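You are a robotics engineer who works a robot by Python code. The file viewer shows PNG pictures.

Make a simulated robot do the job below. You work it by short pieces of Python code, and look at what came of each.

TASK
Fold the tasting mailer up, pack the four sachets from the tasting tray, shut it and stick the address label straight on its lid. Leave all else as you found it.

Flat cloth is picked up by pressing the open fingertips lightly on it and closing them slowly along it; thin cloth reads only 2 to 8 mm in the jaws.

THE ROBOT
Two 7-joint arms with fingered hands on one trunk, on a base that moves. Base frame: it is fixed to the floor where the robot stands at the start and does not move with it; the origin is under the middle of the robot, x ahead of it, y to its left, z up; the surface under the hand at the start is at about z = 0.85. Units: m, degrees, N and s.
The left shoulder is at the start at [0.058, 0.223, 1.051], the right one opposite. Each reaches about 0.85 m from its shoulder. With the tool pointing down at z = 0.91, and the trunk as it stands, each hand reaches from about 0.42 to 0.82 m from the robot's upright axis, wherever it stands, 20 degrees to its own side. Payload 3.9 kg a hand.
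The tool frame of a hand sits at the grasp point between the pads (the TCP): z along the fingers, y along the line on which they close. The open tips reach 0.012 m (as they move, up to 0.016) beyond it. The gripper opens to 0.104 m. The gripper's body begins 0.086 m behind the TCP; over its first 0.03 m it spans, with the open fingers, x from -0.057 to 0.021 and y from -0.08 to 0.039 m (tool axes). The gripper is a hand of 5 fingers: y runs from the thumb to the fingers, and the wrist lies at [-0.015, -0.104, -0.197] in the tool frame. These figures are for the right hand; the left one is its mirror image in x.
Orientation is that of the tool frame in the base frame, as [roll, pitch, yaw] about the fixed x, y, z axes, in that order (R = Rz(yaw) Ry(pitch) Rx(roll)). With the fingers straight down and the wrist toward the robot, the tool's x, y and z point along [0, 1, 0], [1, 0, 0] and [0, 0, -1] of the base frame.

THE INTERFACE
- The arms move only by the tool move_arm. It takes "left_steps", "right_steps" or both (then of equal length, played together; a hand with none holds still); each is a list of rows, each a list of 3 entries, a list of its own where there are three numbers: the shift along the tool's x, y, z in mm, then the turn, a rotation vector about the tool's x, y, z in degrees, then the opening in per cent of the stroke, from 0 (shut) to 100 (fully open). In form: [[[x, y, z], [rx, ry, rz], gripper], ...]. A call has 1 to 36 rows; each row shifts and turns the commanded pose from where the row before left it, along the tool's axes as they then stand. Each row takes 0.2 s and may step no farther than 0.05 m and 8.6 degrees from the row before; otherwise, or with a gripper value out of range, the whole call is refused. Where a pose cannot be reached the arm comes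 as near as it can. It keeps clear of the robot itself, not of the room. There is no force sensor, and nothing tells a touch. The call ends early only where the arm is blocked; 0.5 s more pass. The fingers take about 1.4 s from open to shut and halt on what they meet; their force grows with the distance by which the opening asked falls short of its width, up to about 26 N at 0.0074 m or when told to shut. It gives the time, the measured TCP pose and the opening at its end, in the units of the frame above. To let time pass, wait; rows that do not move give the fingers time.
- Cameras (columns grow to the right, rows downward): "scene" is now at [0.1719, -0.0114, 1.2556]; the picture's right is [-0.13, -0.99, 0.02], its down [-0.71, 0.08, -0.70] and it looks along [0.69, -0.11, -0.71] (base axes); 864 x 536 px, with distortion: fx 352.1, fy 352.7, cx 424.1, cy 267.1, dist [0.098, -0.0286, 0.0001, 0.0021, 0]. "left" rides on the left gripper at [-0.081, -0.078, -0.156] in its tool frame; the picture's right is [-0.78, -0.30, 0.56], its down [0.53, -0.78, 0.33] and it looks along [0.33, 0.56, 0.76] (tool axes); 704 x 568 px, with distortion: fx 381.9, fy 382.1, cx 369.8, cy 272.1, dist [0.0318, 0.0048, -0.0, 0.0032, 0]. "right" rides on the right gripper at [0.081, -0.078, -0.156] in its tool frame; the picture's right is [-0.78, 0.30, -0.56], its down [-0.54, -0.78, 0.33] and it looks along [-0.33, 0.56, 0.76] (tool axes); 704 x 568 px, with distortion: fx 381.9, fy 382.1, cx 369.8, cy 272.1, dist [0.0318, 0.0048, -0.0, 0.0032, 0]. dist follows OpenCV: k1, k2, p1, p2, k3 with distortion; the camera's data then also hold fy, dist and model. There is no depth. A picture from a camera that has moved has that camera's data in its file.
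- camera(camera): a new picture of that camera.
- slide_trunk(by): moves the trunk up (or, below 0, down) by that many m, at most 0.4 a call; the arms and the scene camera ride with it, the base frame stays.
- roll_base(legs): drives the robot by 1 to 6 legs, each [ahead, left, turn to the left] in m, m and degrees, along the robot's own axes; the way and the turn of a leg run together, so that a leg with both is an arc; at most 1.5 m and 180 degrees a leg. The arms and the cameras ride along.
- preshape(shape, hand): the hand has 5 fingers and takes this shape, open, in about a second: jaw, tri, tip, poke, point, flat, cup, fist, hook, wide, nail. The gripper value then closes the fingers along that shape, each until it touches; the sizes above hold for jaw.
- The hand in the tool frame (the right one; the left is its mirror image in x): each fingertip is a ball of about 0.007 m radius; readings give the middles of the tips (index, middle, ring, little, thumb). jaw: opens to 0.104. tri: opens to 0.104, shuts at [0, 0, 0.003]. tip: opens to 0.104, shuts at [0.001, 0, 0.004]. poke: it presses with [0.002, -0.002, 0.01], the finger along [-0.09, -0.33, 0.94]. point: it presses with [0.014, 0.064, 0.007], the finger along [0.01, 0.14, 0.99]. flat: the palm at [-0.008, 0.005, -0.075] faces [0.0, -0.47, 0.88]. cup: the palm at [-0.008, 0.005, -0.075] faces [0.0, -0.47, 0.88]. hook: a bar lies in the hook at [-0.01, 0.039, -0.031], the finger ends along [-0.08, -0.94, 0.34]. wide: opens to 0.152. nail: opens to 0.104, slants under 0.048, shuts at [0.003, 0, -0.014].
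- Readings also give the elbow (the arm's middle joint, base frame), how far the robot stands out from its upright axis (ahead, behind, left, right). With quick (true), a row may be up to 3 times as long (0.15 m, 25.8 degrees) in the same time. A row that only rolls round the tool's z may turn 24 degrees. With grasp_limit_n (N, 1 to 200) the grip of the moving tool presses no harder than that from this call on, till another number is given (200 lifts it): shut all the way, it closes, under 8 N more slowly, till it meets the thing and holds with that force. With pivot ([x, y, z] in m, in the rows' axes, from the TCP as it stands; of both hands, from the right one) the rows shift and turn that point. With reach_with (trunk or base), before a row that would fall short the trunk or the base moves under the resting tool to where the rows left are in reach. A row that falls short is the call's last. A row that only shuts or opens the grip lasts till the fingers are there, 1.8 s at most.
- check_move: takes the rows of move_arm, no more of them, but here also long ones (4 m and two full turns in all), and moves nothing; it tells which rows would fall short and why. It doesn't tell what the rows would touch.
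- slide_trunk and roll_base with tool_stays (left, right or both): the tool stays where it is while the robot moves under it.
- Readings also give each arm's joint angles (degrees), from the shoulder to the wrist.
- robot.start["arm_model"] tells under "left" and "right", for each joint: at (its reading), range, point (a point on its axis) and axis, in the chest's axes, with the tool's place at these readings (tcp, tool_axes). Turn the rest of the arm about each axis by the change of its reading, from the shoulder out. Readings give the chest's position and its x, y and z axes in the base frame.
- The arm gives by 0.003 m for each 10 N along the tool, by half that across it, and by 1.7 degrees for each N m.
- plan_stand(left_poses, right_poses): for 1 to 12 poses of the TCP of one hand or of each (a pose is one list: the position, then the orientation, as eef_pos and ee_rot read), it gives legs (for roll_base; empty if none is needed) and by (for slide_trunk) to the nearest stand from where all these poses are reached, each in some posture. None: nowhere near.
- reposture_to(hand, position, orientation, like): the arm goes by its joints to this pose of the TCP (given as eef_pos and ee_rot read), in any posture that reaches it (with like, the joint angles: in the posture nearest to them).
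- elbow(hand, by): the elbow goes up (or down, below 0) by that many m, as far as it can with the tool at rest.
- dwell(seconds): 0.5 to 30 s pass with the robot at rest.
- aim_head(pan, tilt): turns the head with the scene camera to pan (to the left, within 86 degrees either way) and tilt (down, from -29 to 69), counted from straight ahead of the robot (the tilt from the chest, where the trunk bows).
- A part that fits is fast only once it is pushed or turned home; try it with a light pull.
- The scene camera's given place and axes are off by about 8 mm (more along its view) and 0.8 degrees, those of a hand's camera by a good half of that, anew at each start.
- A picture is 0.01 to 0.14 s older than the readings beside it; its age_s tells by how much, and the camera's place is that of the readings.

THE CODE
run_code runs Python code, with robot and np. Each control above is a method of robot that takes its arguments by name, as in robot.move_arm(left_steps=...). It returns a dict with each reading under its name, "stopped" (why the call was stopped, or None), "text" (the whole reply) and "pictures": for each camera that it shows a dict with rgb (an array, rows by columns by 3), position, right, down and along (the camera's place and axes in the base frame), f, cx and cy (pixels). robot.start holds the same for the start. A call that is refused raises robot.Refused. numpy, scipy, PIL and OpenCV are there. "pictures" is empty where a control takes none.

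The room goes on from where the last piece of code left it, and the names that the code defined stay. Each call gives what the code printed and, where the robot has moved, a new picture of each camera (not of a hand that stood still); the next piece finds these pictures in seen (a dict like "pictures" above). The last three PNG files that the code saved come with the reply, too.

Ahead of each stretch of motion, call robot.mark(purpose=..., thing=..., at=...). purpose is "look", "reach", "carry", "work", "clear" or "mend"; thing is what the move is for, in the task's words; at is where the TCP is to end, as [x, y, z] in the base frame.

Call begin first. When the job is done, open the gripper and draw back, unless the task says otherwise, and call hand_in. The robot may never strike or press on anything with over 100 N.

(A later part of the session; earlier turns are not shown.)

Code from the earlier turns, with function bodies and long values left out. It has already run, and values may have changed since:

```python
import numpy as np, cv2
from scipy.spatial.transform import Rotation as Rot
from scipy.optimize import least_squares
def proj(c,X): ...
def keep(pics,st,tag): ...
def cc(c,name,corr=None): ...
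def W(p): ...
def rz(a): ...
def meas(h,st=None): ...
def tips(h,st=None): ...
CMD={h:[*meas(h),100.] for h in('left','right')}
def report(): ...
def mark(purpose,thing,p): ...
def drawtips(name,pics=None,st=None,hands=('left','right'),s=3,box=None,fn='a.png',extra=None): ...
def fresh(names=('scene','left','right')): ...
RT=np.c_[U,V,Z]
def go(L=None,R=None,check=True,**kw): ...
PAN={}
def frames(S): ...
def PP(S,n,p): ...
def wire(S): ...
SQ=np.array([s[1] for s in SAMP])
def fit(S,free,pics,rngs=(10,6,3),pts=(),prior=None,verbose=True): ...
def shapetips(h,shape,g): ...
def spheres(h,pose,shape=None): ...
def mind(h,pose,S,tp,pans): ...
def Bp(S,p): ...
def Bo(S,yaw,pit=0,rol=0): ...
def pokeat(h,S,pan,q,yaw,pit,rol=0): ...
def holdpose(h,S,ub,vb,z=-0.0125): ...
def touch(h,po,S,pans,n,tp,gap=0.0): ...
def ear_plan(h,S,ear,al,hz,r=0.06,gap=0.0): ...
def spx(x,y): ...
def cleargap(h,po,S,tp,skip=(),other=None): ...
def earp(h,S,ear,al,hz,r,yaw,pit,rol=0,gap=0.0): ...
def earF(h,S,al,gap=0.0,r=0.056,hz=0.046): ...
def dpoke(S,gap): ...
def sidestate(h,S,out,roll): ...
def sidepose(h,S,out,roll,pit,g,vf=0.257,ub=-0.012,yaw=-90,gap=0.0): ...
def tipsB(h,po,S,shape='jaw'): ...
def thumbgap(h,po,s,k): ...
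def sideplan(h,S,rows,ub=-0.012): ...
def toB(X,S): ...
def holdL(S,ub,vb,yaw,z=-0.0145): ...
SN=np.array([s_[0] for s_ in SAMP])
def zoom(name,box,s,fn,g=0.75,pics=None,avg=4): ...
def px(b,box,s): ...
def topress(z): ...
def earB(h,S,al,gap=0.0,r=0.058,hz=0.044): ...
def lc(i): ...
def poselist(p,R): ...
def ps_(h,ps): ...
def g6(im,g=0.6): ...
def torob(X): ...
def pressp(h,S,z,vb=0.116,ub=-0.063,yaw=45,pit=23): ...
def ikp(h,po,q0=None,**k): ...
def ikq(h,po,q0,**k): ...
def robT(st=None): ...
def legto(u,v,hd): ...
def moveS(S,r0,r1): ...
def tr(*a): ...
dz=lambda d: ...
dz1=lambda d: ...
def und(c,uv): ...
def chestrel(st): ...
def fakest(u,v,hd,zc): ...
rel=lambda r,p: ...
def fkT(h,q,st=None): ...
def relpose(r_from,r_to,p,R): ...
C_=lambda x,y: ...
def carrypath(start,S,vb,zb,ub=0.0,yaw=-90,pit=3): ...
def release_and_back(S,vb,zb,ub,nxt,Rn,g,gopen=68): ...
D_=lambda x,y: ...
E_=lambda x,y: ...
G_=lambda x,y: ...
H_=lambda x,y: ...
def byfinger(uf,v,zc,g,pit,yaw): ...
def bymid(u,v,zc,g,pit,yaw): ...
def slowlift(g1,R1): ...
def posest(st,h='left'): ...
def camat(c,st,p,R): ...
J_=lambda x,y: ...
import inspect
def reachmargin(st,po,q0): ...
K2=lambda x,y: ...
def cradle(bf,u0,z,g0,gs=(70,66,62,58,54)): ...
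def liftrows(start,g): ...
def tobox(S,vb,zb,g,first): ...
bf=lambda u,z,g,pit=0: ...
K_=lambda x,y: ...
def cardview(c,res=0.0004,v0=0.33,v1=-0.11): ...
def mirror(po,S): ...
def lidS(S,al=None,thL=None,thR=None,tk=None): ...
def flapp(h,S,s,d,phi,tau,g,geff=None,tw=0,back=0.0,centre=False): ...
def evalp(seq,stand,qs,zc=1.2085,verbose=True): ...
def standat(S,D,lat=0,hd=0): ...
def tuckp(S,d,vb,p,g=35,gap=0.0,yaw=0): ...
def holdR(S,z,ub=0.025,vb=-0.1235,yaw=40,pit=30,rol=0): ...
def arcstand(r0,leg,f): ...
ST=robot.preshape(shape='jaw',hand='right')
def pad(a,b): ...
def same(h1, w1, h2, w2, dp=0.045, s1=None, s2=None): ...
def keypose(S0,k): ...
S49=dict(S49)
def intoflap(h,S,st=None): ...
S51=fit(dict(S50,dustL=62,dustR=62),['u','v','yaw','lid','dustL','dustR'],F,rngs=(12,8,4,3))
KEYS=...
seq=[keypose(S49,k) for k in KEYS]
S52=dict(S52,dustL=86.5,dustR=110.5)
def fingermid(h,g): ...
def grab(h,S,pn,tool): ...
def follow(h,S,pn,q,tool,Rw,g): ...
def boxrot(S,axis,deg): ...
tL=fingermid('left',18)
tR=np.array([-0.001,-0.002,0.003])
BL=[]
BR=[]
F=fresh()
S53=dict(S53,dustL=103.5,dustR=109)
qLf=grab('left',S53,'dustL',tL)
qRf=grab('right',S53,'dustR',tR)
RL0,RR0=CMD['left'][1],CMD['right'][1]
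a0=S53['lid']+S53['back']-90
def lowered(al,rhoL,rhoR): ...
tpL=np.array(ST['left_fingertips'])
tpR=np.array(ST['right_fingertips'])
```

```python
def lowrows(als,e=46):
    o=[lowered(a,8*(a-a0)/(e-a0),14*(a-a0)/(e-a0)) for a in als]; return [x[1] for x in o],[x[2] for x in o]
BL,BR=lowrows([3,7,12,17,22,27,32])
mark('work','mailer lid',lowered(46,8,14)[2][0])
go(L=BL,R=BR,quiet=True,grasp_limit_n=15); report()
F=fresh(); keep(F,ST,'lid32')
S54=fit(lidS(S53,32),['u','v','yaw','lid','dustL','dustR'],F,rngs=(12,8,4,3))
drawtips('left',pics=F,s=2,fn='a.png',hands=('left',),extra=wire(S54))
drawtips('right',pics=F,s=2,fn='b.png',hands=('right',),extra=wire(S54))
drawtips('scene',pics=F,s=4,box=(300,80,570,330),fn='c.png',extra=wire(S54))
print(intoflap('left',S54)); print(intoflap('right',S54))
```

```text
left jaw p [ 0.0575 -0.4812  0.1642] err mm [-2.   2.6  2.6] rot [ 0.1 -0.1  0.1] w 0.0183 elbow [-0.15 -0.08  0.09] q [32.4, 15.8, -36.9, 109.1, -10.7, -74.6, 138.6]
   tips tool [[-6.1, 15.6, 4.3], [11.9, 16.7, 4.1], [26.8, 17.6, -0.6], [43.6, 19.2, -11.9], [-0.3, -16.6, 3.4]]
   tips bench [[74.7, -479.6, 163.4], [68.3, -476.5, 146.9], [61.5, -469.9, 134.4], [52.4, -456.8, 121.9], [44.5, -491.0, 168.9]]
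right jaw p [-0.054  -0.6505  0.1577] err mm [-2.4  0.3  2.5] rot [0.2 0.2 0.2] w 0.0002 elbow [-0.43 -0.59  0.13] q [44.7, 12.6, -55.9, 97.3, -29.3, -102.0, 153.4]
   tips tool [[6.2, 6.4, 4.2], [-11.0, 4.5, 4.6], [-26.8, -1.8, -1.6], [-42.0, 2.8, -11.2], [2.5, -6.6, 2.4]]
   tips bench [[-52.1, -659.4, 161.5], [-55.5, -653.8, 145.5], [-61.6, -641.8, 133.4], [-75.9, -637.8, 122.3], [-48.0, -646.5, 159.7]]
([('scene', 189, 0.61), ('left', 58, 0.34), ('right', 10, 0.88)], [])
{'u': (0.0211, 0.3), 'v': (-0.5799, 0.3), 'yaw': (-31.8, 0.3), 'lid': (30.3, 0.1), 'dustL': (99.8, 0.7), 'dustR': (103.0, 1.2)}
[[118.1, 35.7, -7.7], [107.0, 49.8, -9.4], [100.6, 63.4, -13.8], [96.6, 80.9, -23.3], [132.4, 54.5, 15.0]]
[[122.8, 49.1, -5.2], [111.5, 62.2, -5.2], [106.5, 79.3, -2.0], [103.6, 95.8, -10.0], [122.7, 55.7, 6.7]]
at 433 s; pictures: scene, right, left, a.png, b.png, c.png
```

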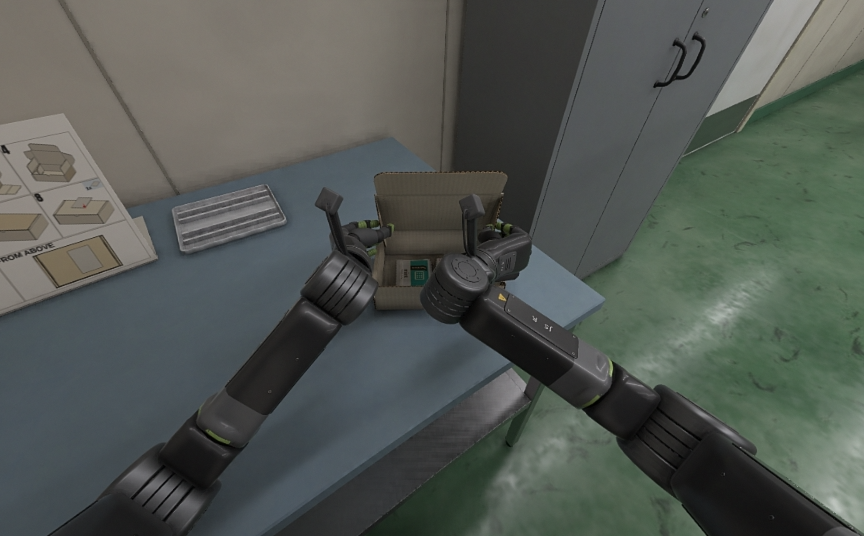

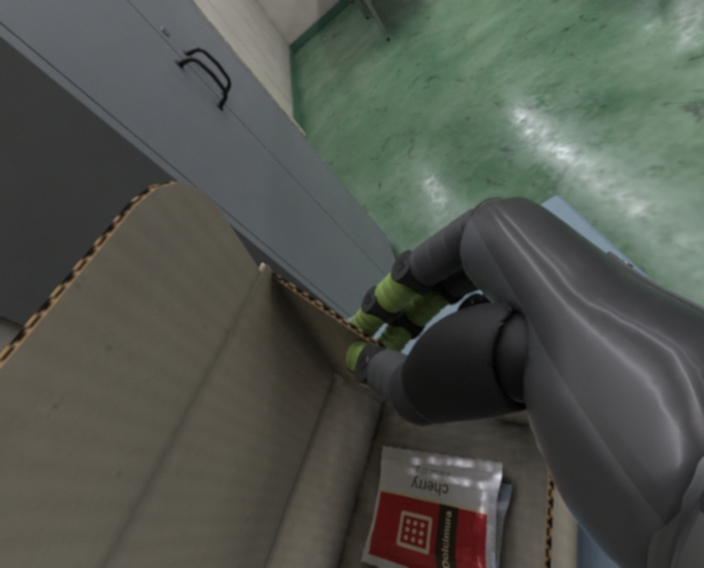

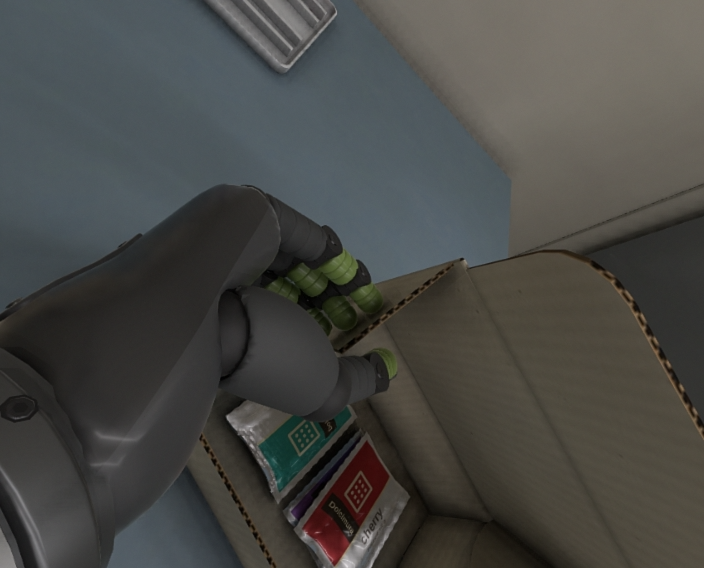

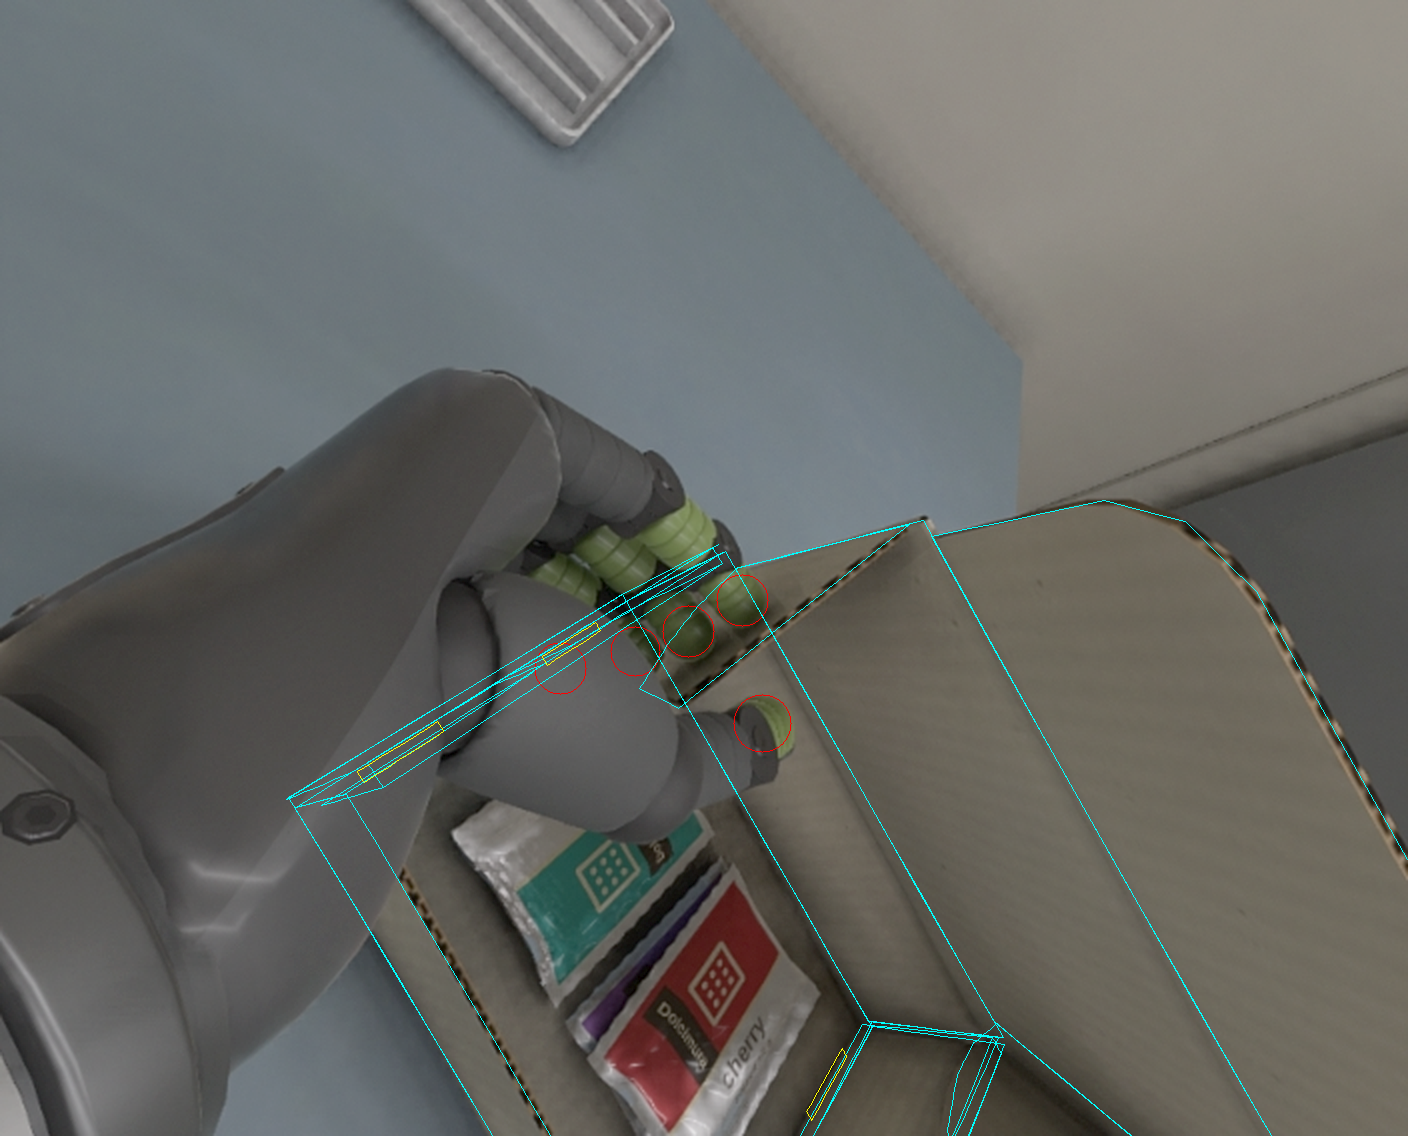

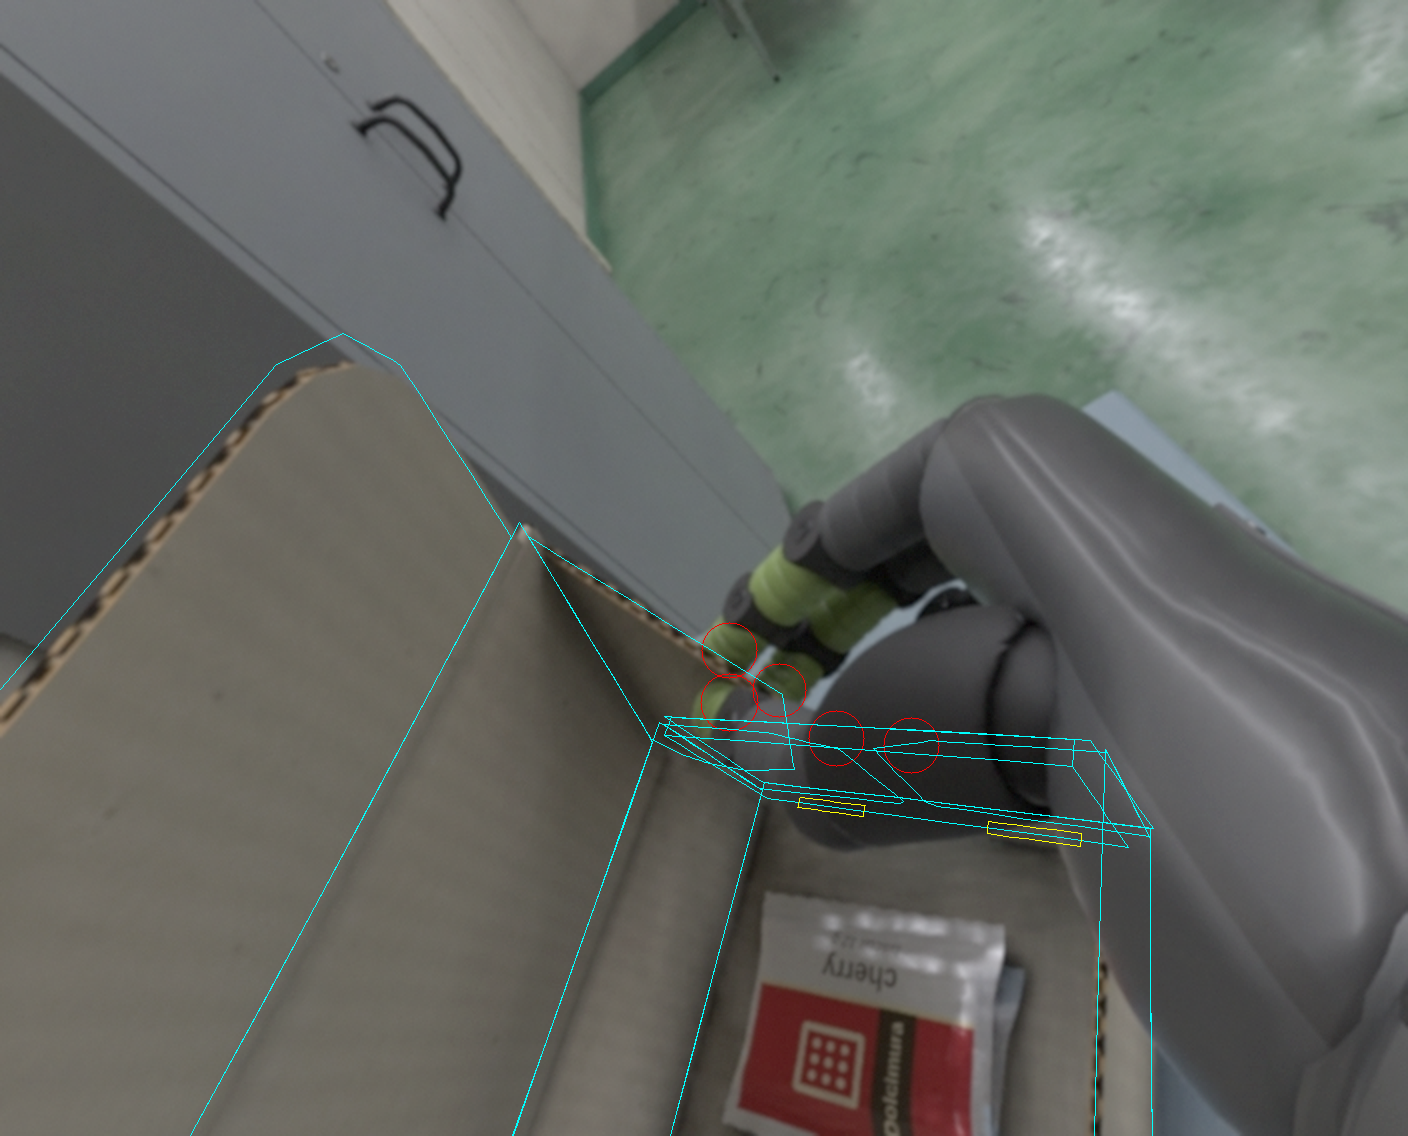

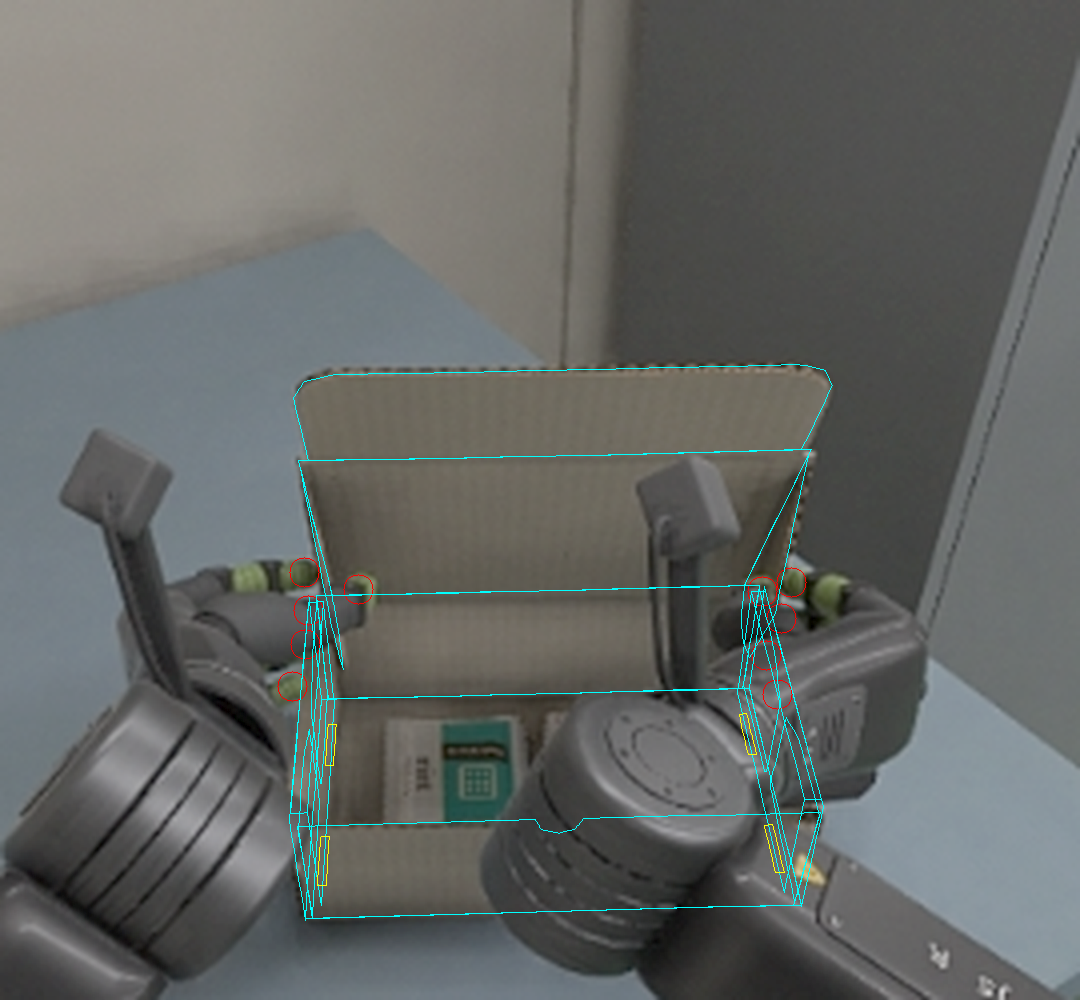

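```python
zoom('left',(400,460,600,568),7,'a.png',g=0.6,avg=8)
zoom('left',(280,230,500,400),6,'b.png',g=0.6,avg=8)
zoom('right',(230,240,450,440),6,'c.png',g=0.6,avg=8)
```

```text
at 433 s; pictures: a.png, b.png, c.png
```

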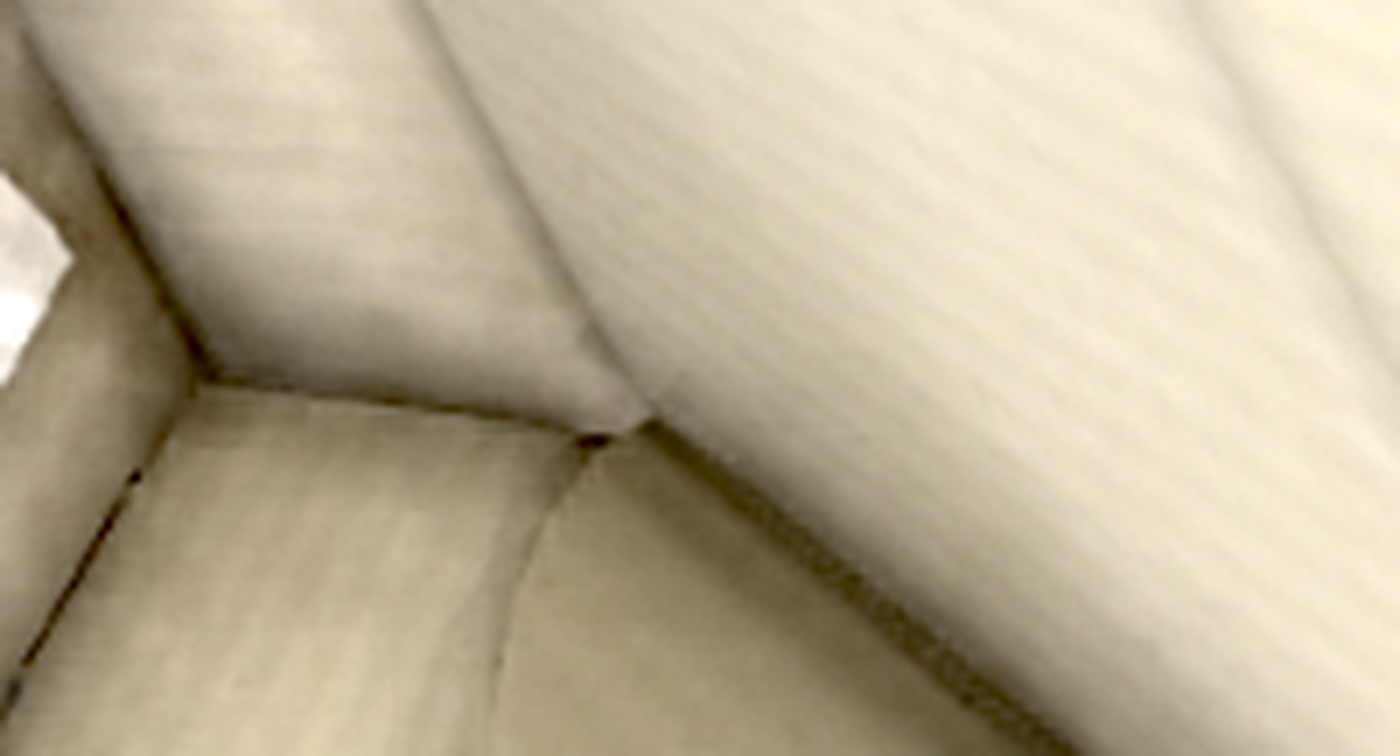

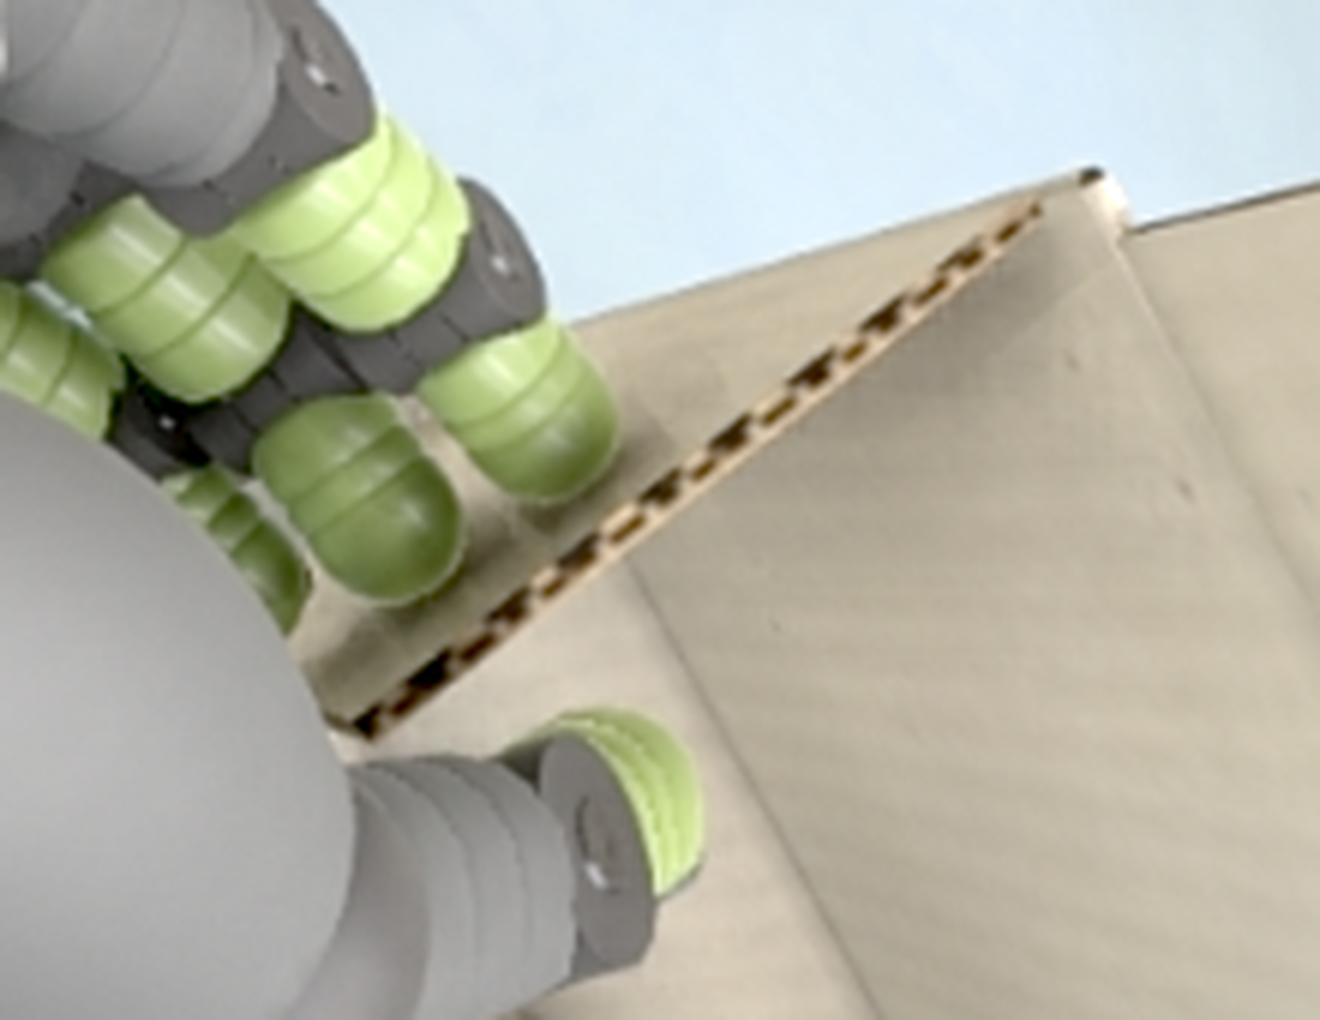

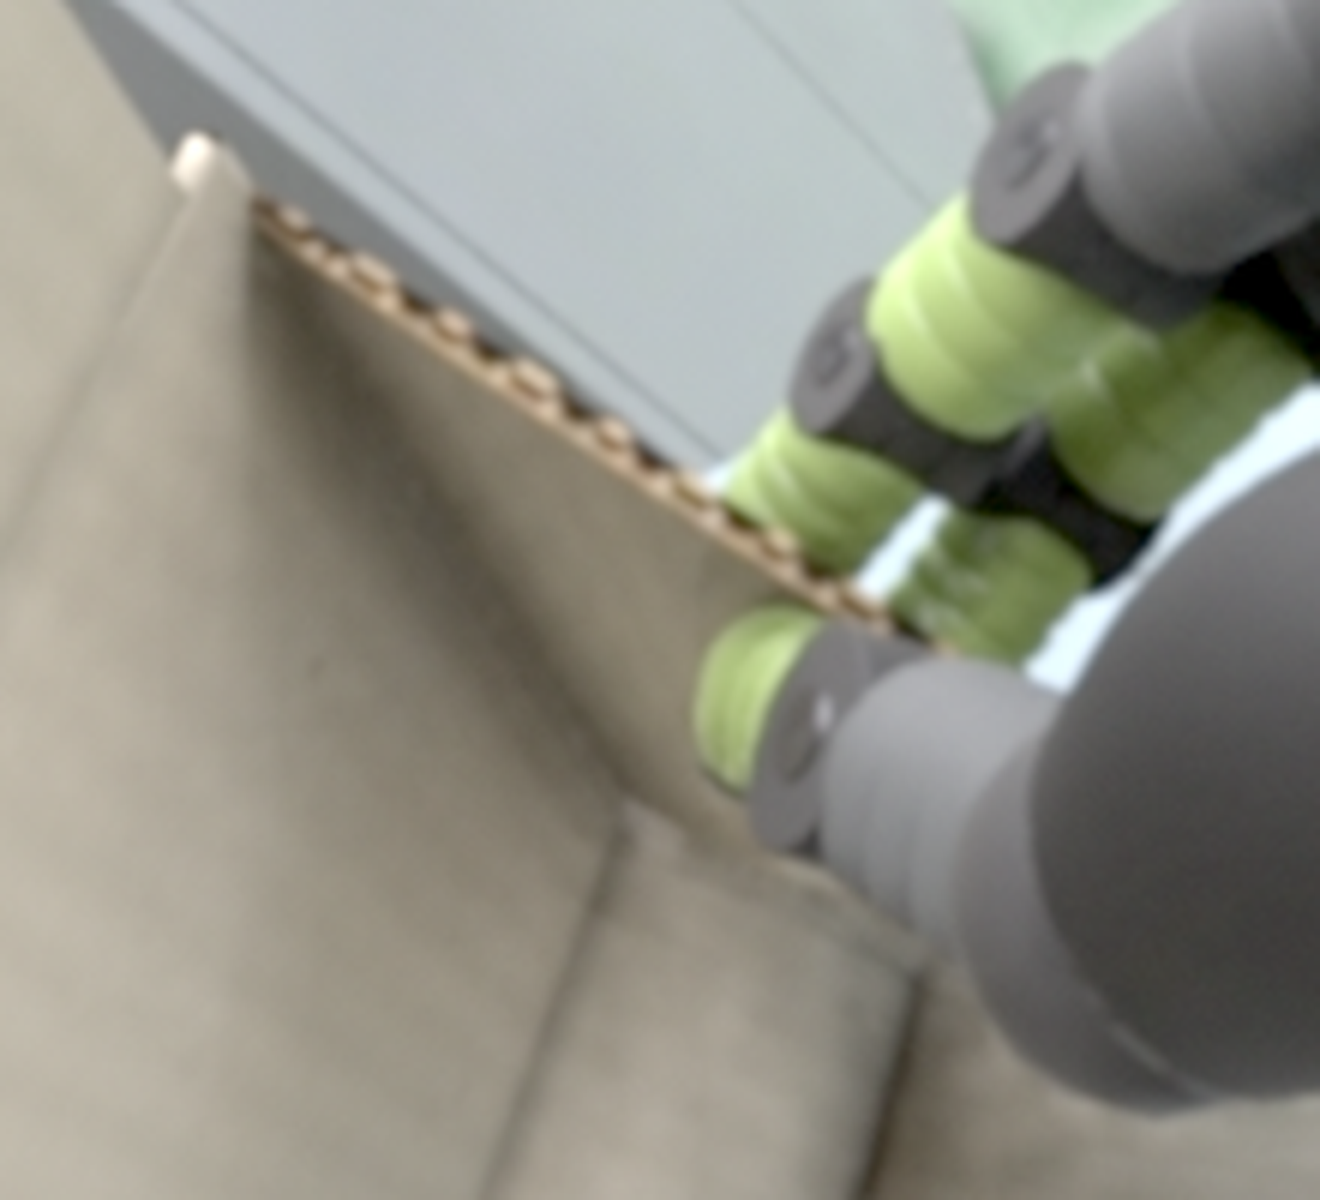

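```python
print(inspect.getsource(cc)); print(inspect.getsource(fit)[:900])
pts=[('left','base',(0.0797,-0.115),(429.6,514.0)),('left','lid',(0.1545,-0.112),(492.9,520)),('left','dustL',(0.28,0.1786),(341.3,353)),('left','tuck',(0.309,0.1078),(468.8,269.2)),
     ('right','lid',(0.1545,-0.112),(334.2,372.5)),('right','base',(0.0797,-0.115),(383,401.7)),('right','tuck',(0.309,-0.1078),(259.5,271)),('right','dustR',(0.303,-0.112),(271.5,277))]
S55=fit(S54,['u','v','yaw','lid','back','front','dustL','dustR'],F,rngs=(5,3),pts=pts)
print(intoflap('left',S55)); print(intoflap('right',S55))
# right camera alone
cr=cc(F['right'],'right')
def resR(x):
    S=dict(S55,u=x[0],v=x[1],z=x[2],yaw=x[3],lid=x[4],dustR=x[5]); r=[]
    for n,pn,q,uv in pts[4:]: r+=list(proj(cr,W(PP(S,pn,q)))[0]-uv)
    e=proj(cr,W(PP(S,'dustR',[[0.303,-0.112],[0.28,-0.1786]]))); d=(e[1]-e[0])/np.linalg.norm(e[1]-e[0]); r.append(np.cross(d,np.array([230+830/6,240+608/6])-e[0]))
    R_,t=frames(S)['dustR']; q=(tips('right')-t)@R_; r.append(((q[0,2]+q[1,2])/2+q[4,2])/2*1000+1.4)
    r+=list((x-x0)/[0.004,0.004,0.002,1.5,2,15]*0.7)
    return np.array(r)
x0=np.array([S55[k] for k in('u','v','z','yaw','lid','dustR')]); s=least_squares(resR,x0,x_scale=[.001,.001,.001,1,1,1]); print(np.round(s.x,4),np.round(s.fun,1))
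print(intoflap('right',dict(S55,**dict(zip(('u','v','z','yaw','lid','dustR'),s.x)))))
```

```text
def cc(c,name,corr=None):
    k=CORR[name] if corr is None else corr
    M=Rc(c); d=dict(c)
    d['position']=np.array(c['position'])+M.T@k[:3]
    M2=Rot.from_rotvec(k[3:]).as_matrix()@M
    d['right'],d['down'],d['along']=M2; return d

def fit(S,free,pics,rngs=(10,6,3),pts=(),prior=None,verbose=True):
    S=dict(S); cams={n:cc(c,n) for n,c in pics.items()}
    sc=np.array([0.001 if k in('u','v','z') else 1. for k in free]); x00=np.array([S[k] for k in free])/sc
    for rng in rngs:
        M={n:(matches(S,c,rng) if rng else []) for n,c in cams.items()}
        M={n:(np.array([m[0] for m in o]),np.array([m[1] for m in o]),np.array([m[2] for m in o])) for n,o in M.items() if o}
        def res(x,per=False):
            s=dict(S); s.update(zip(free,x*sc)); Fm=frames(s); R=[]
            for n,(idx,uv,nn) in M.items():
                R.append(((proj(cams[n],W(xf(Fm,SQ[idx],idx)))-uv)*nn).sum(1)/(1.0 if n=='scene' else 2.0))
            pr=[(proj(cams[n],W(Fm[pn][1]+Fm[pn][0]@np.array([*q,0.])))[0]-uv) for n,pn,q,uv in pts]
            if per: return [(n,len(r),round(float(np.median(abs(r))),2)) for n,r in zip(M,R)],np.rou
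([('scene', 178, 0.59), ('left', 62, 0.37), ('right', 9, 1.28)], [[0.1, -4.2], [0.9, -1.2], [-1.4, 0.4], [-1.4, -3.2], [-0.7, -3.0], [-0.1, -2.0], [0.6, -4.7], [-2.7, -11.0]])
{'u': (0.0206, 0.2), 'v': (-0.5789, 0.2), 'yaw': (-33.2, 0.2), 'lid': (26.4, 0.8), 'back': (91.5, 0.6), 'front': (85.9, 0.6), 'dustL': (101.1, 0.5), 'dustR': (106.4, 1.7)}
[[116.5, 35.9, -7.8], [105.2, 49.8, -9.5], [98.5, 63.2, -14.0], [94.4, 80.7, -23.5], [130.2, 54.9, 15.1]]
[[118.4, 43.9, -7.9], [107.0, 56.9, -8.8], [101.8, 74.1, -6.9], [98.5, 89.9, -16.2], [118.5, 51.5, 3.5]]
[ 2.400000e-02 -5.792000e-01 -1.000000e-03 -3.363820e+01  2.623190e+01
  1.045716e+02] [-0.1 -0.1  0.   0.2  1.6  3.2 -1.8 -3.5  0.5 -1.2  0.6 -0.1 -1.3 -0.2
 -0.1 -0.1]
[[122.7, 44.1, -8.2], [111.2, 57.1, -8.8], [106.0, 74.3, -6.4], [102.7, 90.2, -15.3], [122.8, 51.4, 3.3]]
at 433 s; pictures: none, as the robot has not moved
```

```python
qLf=grab('left',S55,'dustL',tL); qRf=grab('right',S55,'dustR',tR); print(qLf,qRf)
RL0,RR0=CMD['left'][1],CMD['right'][1]; a0=S55['lid']+S55['back']-90
tpL=np.array(ST['left_fingertips']); tpR=np.array(ST['right_fingertips'])
BL=[];BR=[]
for f in (0.2,0.47,0.75,1):
    S=lidS(S55,a0+16.5*f)
    BL.append(follow('left',S,'dustL',qLf,tL,boxrot(S,[0,-1,0],-1*f)@RL0,18)); BR.append(follow('right',S,'dustR',qRf,tR,boxrot(S,[0,-1,0],5*f)@RR0,0))
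nm=set(spheres('left',BL[-1],tpL)[2])
cg=(cleargap('left',BL[-1],S,tpL,skip=[(f,'dustL') for f in nm]),cleargap('right',BR[-1],S,tpR,skip=[(f,'dustR') for f in nm],other=spheres('left',BL[-1],tpL))); print(a0,cg)
assert min(cg[0][0],cg[1][0])>=2
go(L=BL,R=BR,quiet=True,grasp_limit_n=22); report()
F=fresh(); keep(F,ST,'lid44')
S56=fit(lidS(S55,43),['u','v','yaw','lid','back','dustL','dustR'],F,rngs=(10,6,4,3))
drawtips('left',pics=F,s=2,fn='a.png',hands=('left',),extra=wire(S56))
drawtips('right',pics=F,s=2,fn='b.png',hands=('right',),extra=wire(S56))
drawtips('scene',pics=F,s=4,box=(300,120,570,350),fn='c.png',extra=wire(S56))
print(intoflap('left',S56)); print(intoflap('right',S56))
```

```text
[ 0.2618622   0.15331263 -0.00763655] [ 2.66550199e-01 -1.63987985e-01 -1.07267498e-04]
27.862569620002276 ((4, 'little3|stripL'), (6, 'little2|stripR'))
left jaw p [ 0.0438 -0.4727  0.1344] err mm [-1.   1.5  0.5] rot [-0.1  0.1 -0.3] w 0.0201 elbow [-0.16 -0.07  0.08] q [28.1, 16.4, -37.5, 110.5, -12.8, -73.6, 139.9]
   tips tool [[-4.6, 15.6, 3.5], [12.8, 17.6, 2.8], [26.8, 17.6, -0.6], [43.6, 19.2, -11.9], [-0.3, -16.6, 3.4]]
   tips bench [[60.1, -470.1, 132.2], [54.1, -466.1, 116.2], [47.1, -461.0, 104.7], [37.7, -447.7, 92.5], [31.0, -482.6, 139.3]]
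right jaw p [-0.0685 -0.641   0.1268] err mm [-2.1  0.1  2.4] rot [0.  0.3 0.5] w 0.0001 elbow [-0.46 -0.58  0.1 ] q [37.4, 12.7, -56.5, 97.5, -38.7, -97.8, 159.1]
   tips tool [[8.3, 5.8, 4.5], [-10.2, 5.1, 4.3], [-26.7, -3.8, 0.2], [-42.0, 2.8, -11.2], [2.5, -6.6, 2.4]]
   tips bench [[-66.0, -649.7, 133.2], [-69.5, -645.4, 115.5], [-71.7, -632.6, 101.4], [-87.6, -629.9, 89.2], [-62.7, -636.9, 129.0]]
([('scene', 110, 0.61), ('left', 93, 0.25), ('right', 3, 0.45)], [])
{'u': (0.0235, 0.3), 'v': (-0.5781, 0.3), 'yaw': (-32.6, 0.2), 'lid': (40.3, 0.6), 'back': (92.9, 0.5), 'dustL': (102.0, 1.6), 'dustR': (99.8, 1.8)}
[[110.6, 37.3, -6.6], [103.9, 53.1, -10.1], [101.4, 66.9, -13.6], [102.9, 84.5, -23.5], [128.0, 50.7, 17.4]]
[[117.7, 43.9, -4.1], [108.4, 59.9, -5.1], [104.1, 77.3, 1.6], [105.5, 95.1, -7.9], [117.5, 51.7, 7.3]]
at 434 s; pictures: scene, right, left, a.png, b.png, c.png
```

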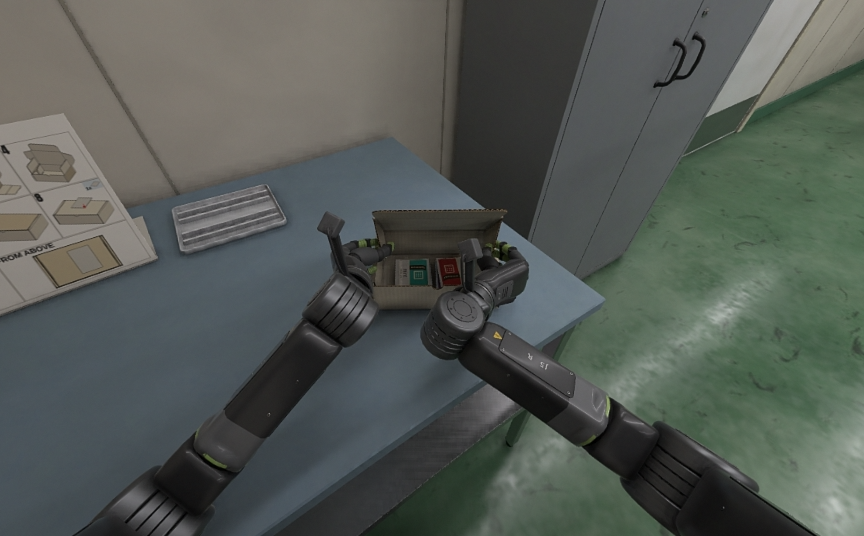

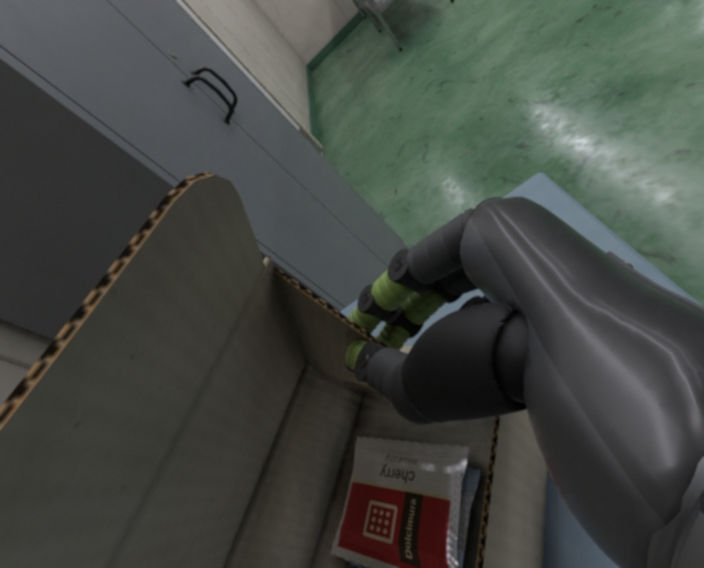

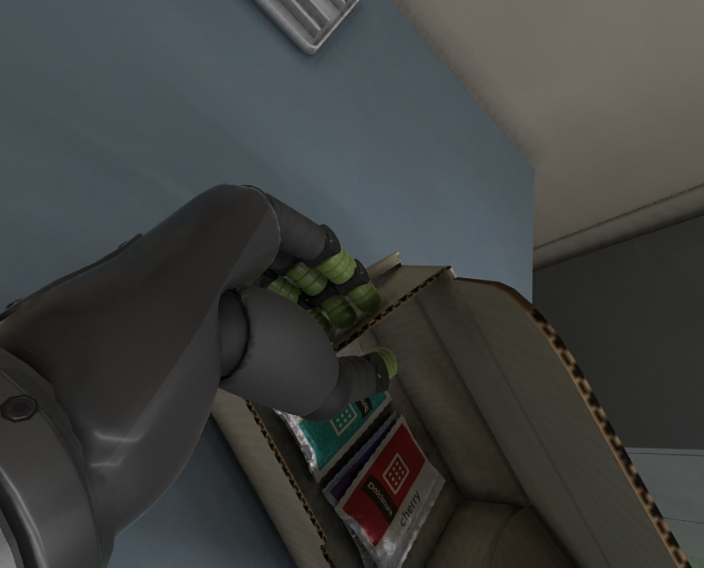

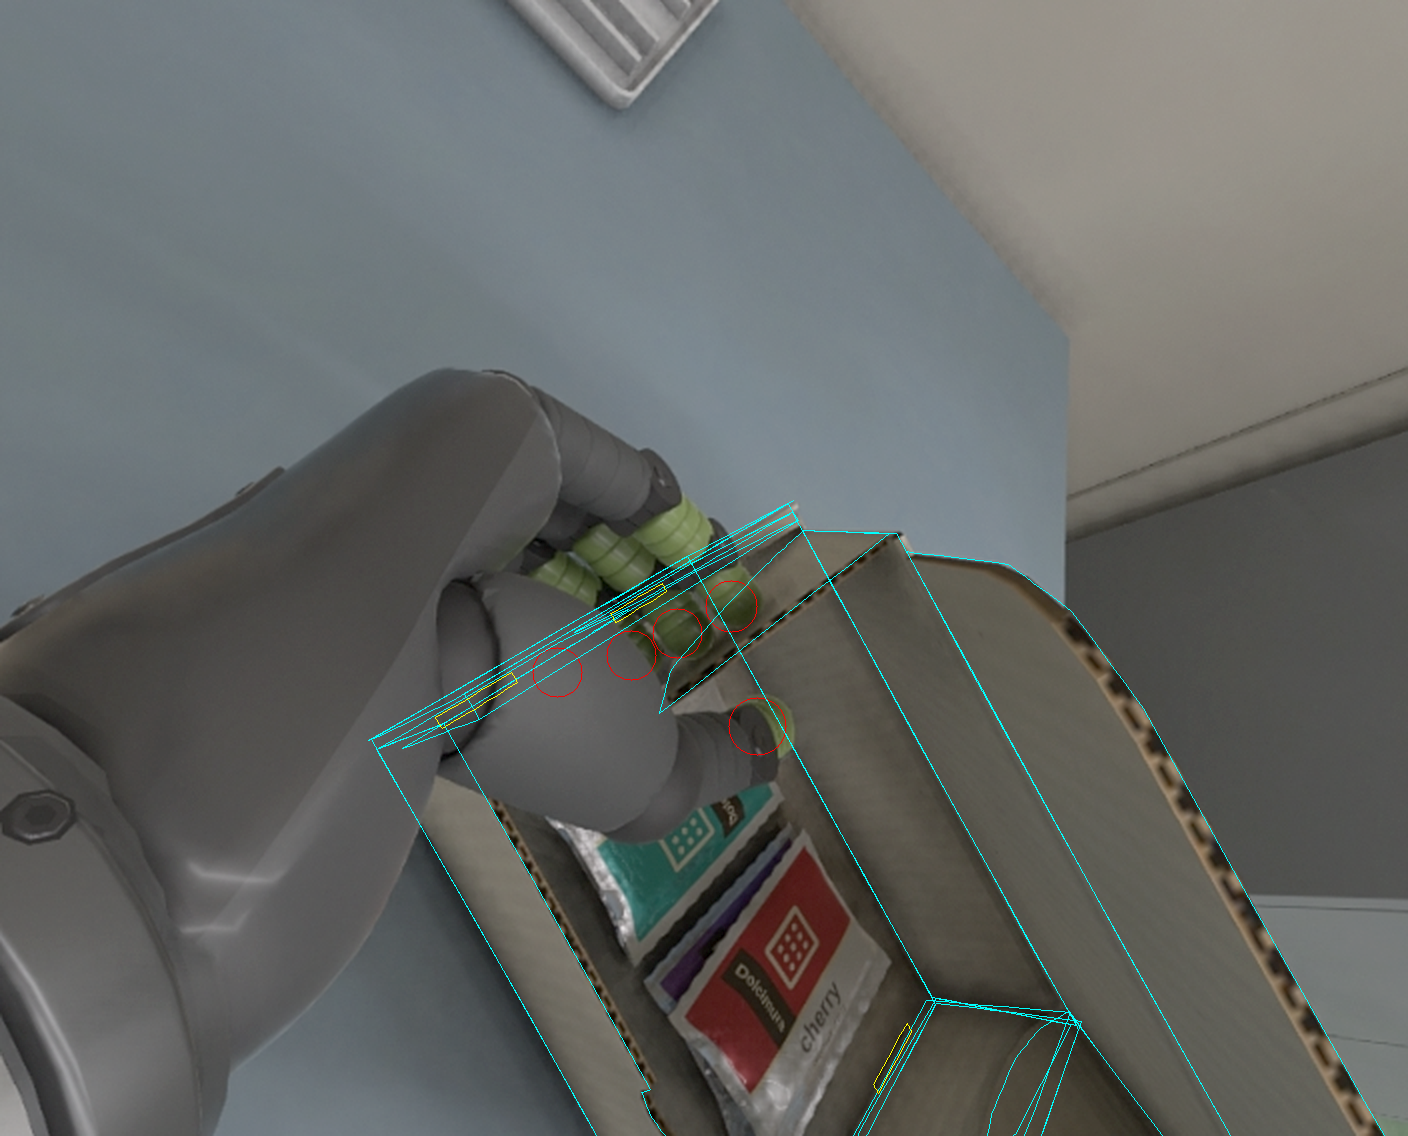

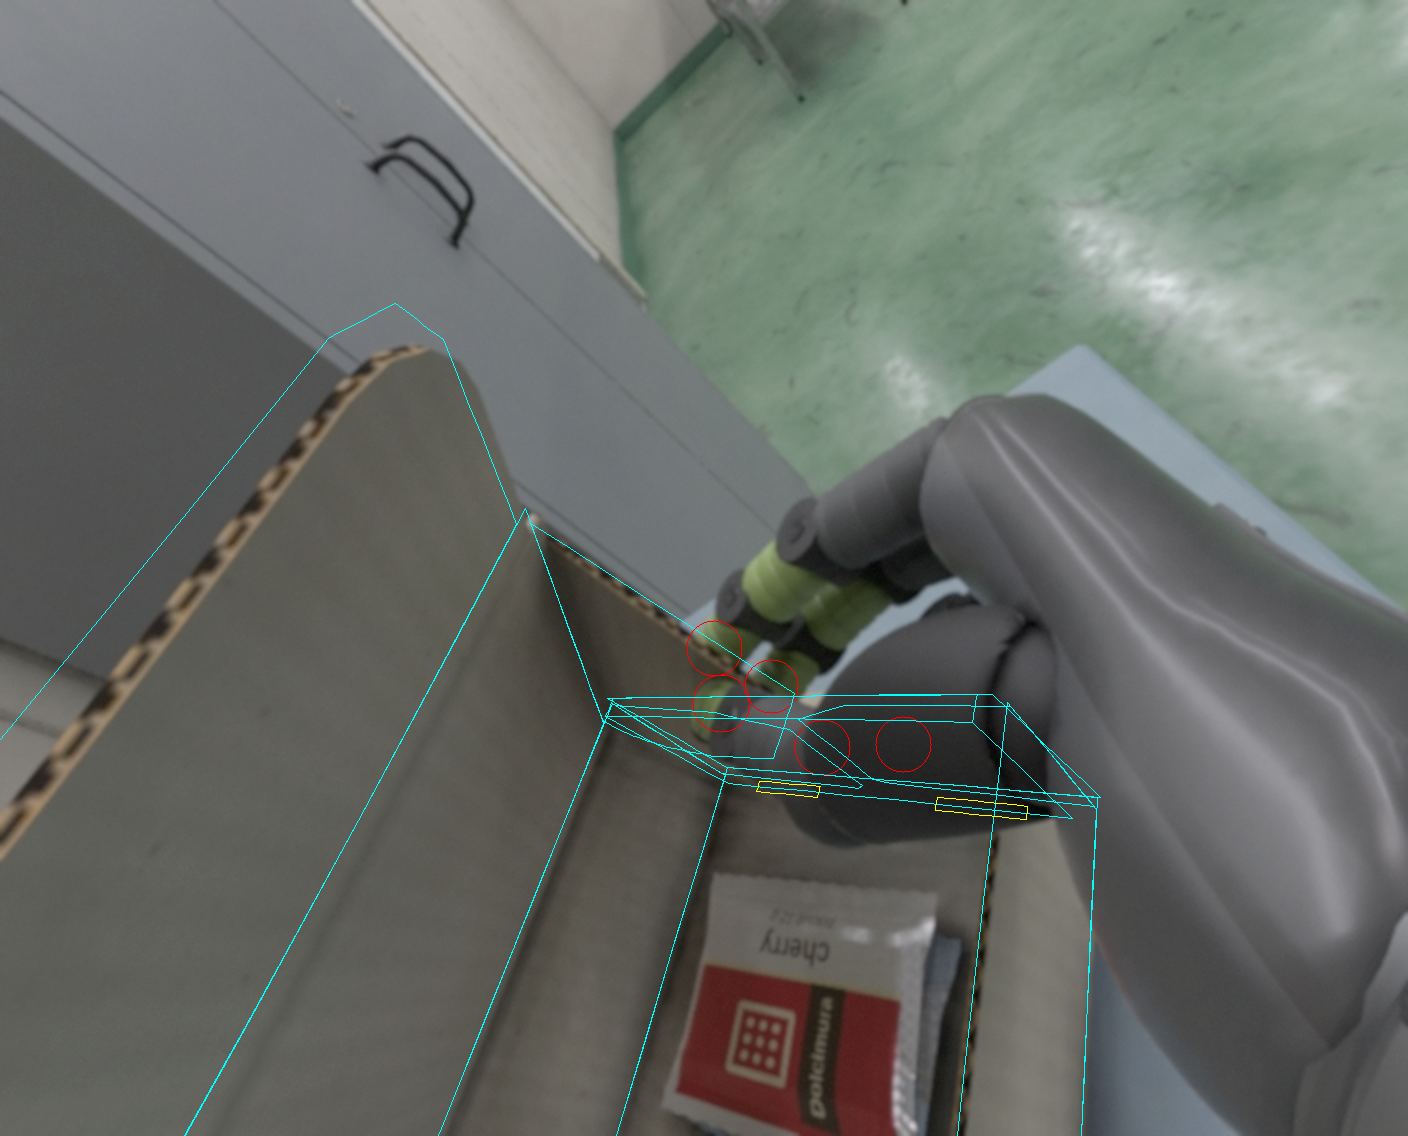

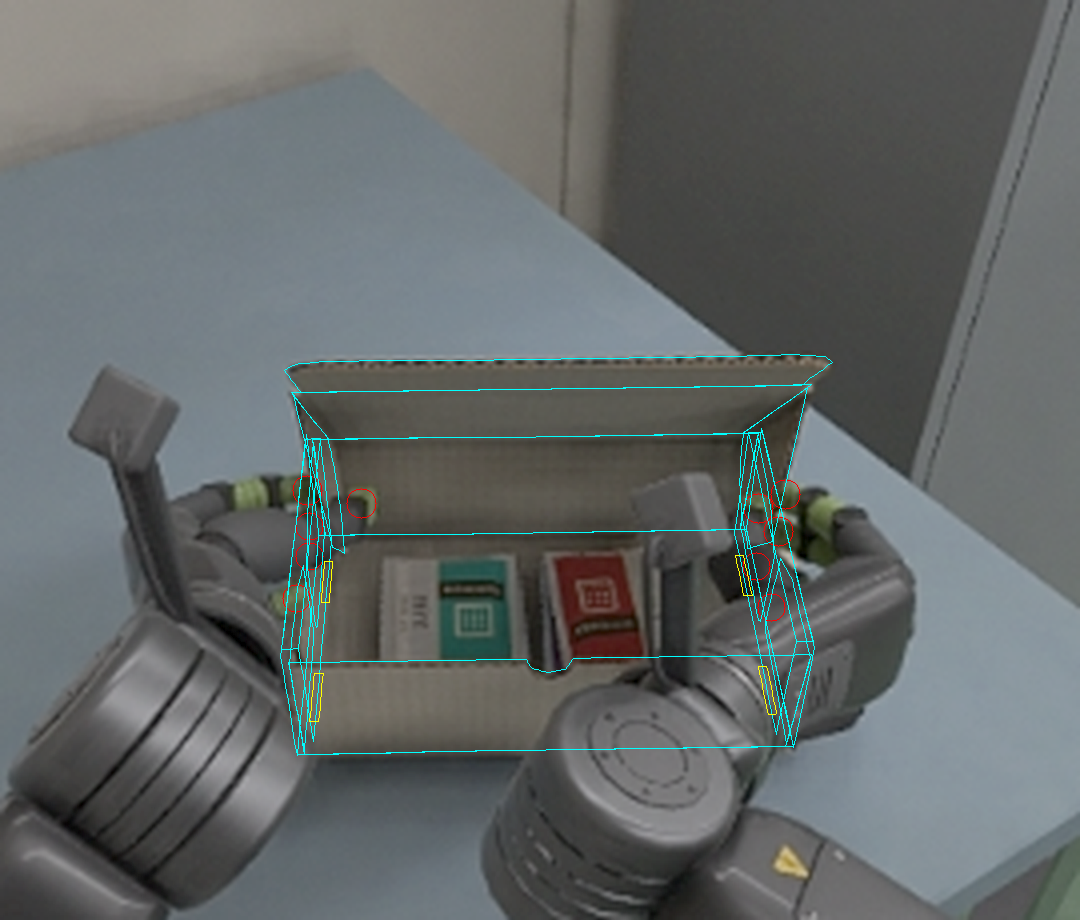

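```python
print(type(SN),SN[:3],SQ.shape)
names=list(PAN.keys())
m=(np.array(SN)==('tuck' if isinstance(SN[0],str) else names.index('tuck')))&(SQ[:,0]>0.358); print(m.sum())
if PAN['tuck']['poly'][:,0].max()>0.378:
    SQ[m,0]-=0.003; PAN['tuck']['poly'][PAN['tuck']['poly'][:,0]>0.358,0]-=0.003
def truecam(pics,st=None,w=0.7):
    out=dict(pics)
    for h in('left','right'):
        if h in pics:
            d=dict(pics[h]); d['position']=np.array(d['position'])+RT@((CMD[h][0]-meas(h,st)[0])*w); out[h]=d
    return out
Fc=truecam(F)
S56=fit(S56,['u','v','yaw','lid','back','front','dustL','dustR','tuck'],Fc,rngs=(14,10,6,4,3))
drawtips('right',pics=Fc,s=2,fn='b.png',hands=(),extra=wire(S56))
drawtips('left',pics=Fc,s=2,fn='a.png',hands=(),extra=wire(S56))
print(grab('left',S56,'dustL',tL),grab('right',S56,'dustR',tR))
```

```text
<class 'numpy.ndarray'> ['base' 'base' 'base'] (811, 3)
24
([('scene', 112, 1.11), ('left', 63, 0.24), ('right', 9, 0.63)], [])
{'u': (0.0215, 0.4), 'v': (-0.5848, 0.5), 'yaw': (-29.5, 0.3), 'lid': (43.9, 1.4), 'back': (85.6, 1.0), 'front': (86.1, 0.8), 'dustL': (81.0, 3.8), 'dustR': (104.0, 0.9), 'tuck': (15.9, 1.5)}
[0.26069516 0.16625855 0.0027763 ] [ 0.2731898  -0.18770985  0.00352084]
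at 434 s; pictures: b.png, a.png
```

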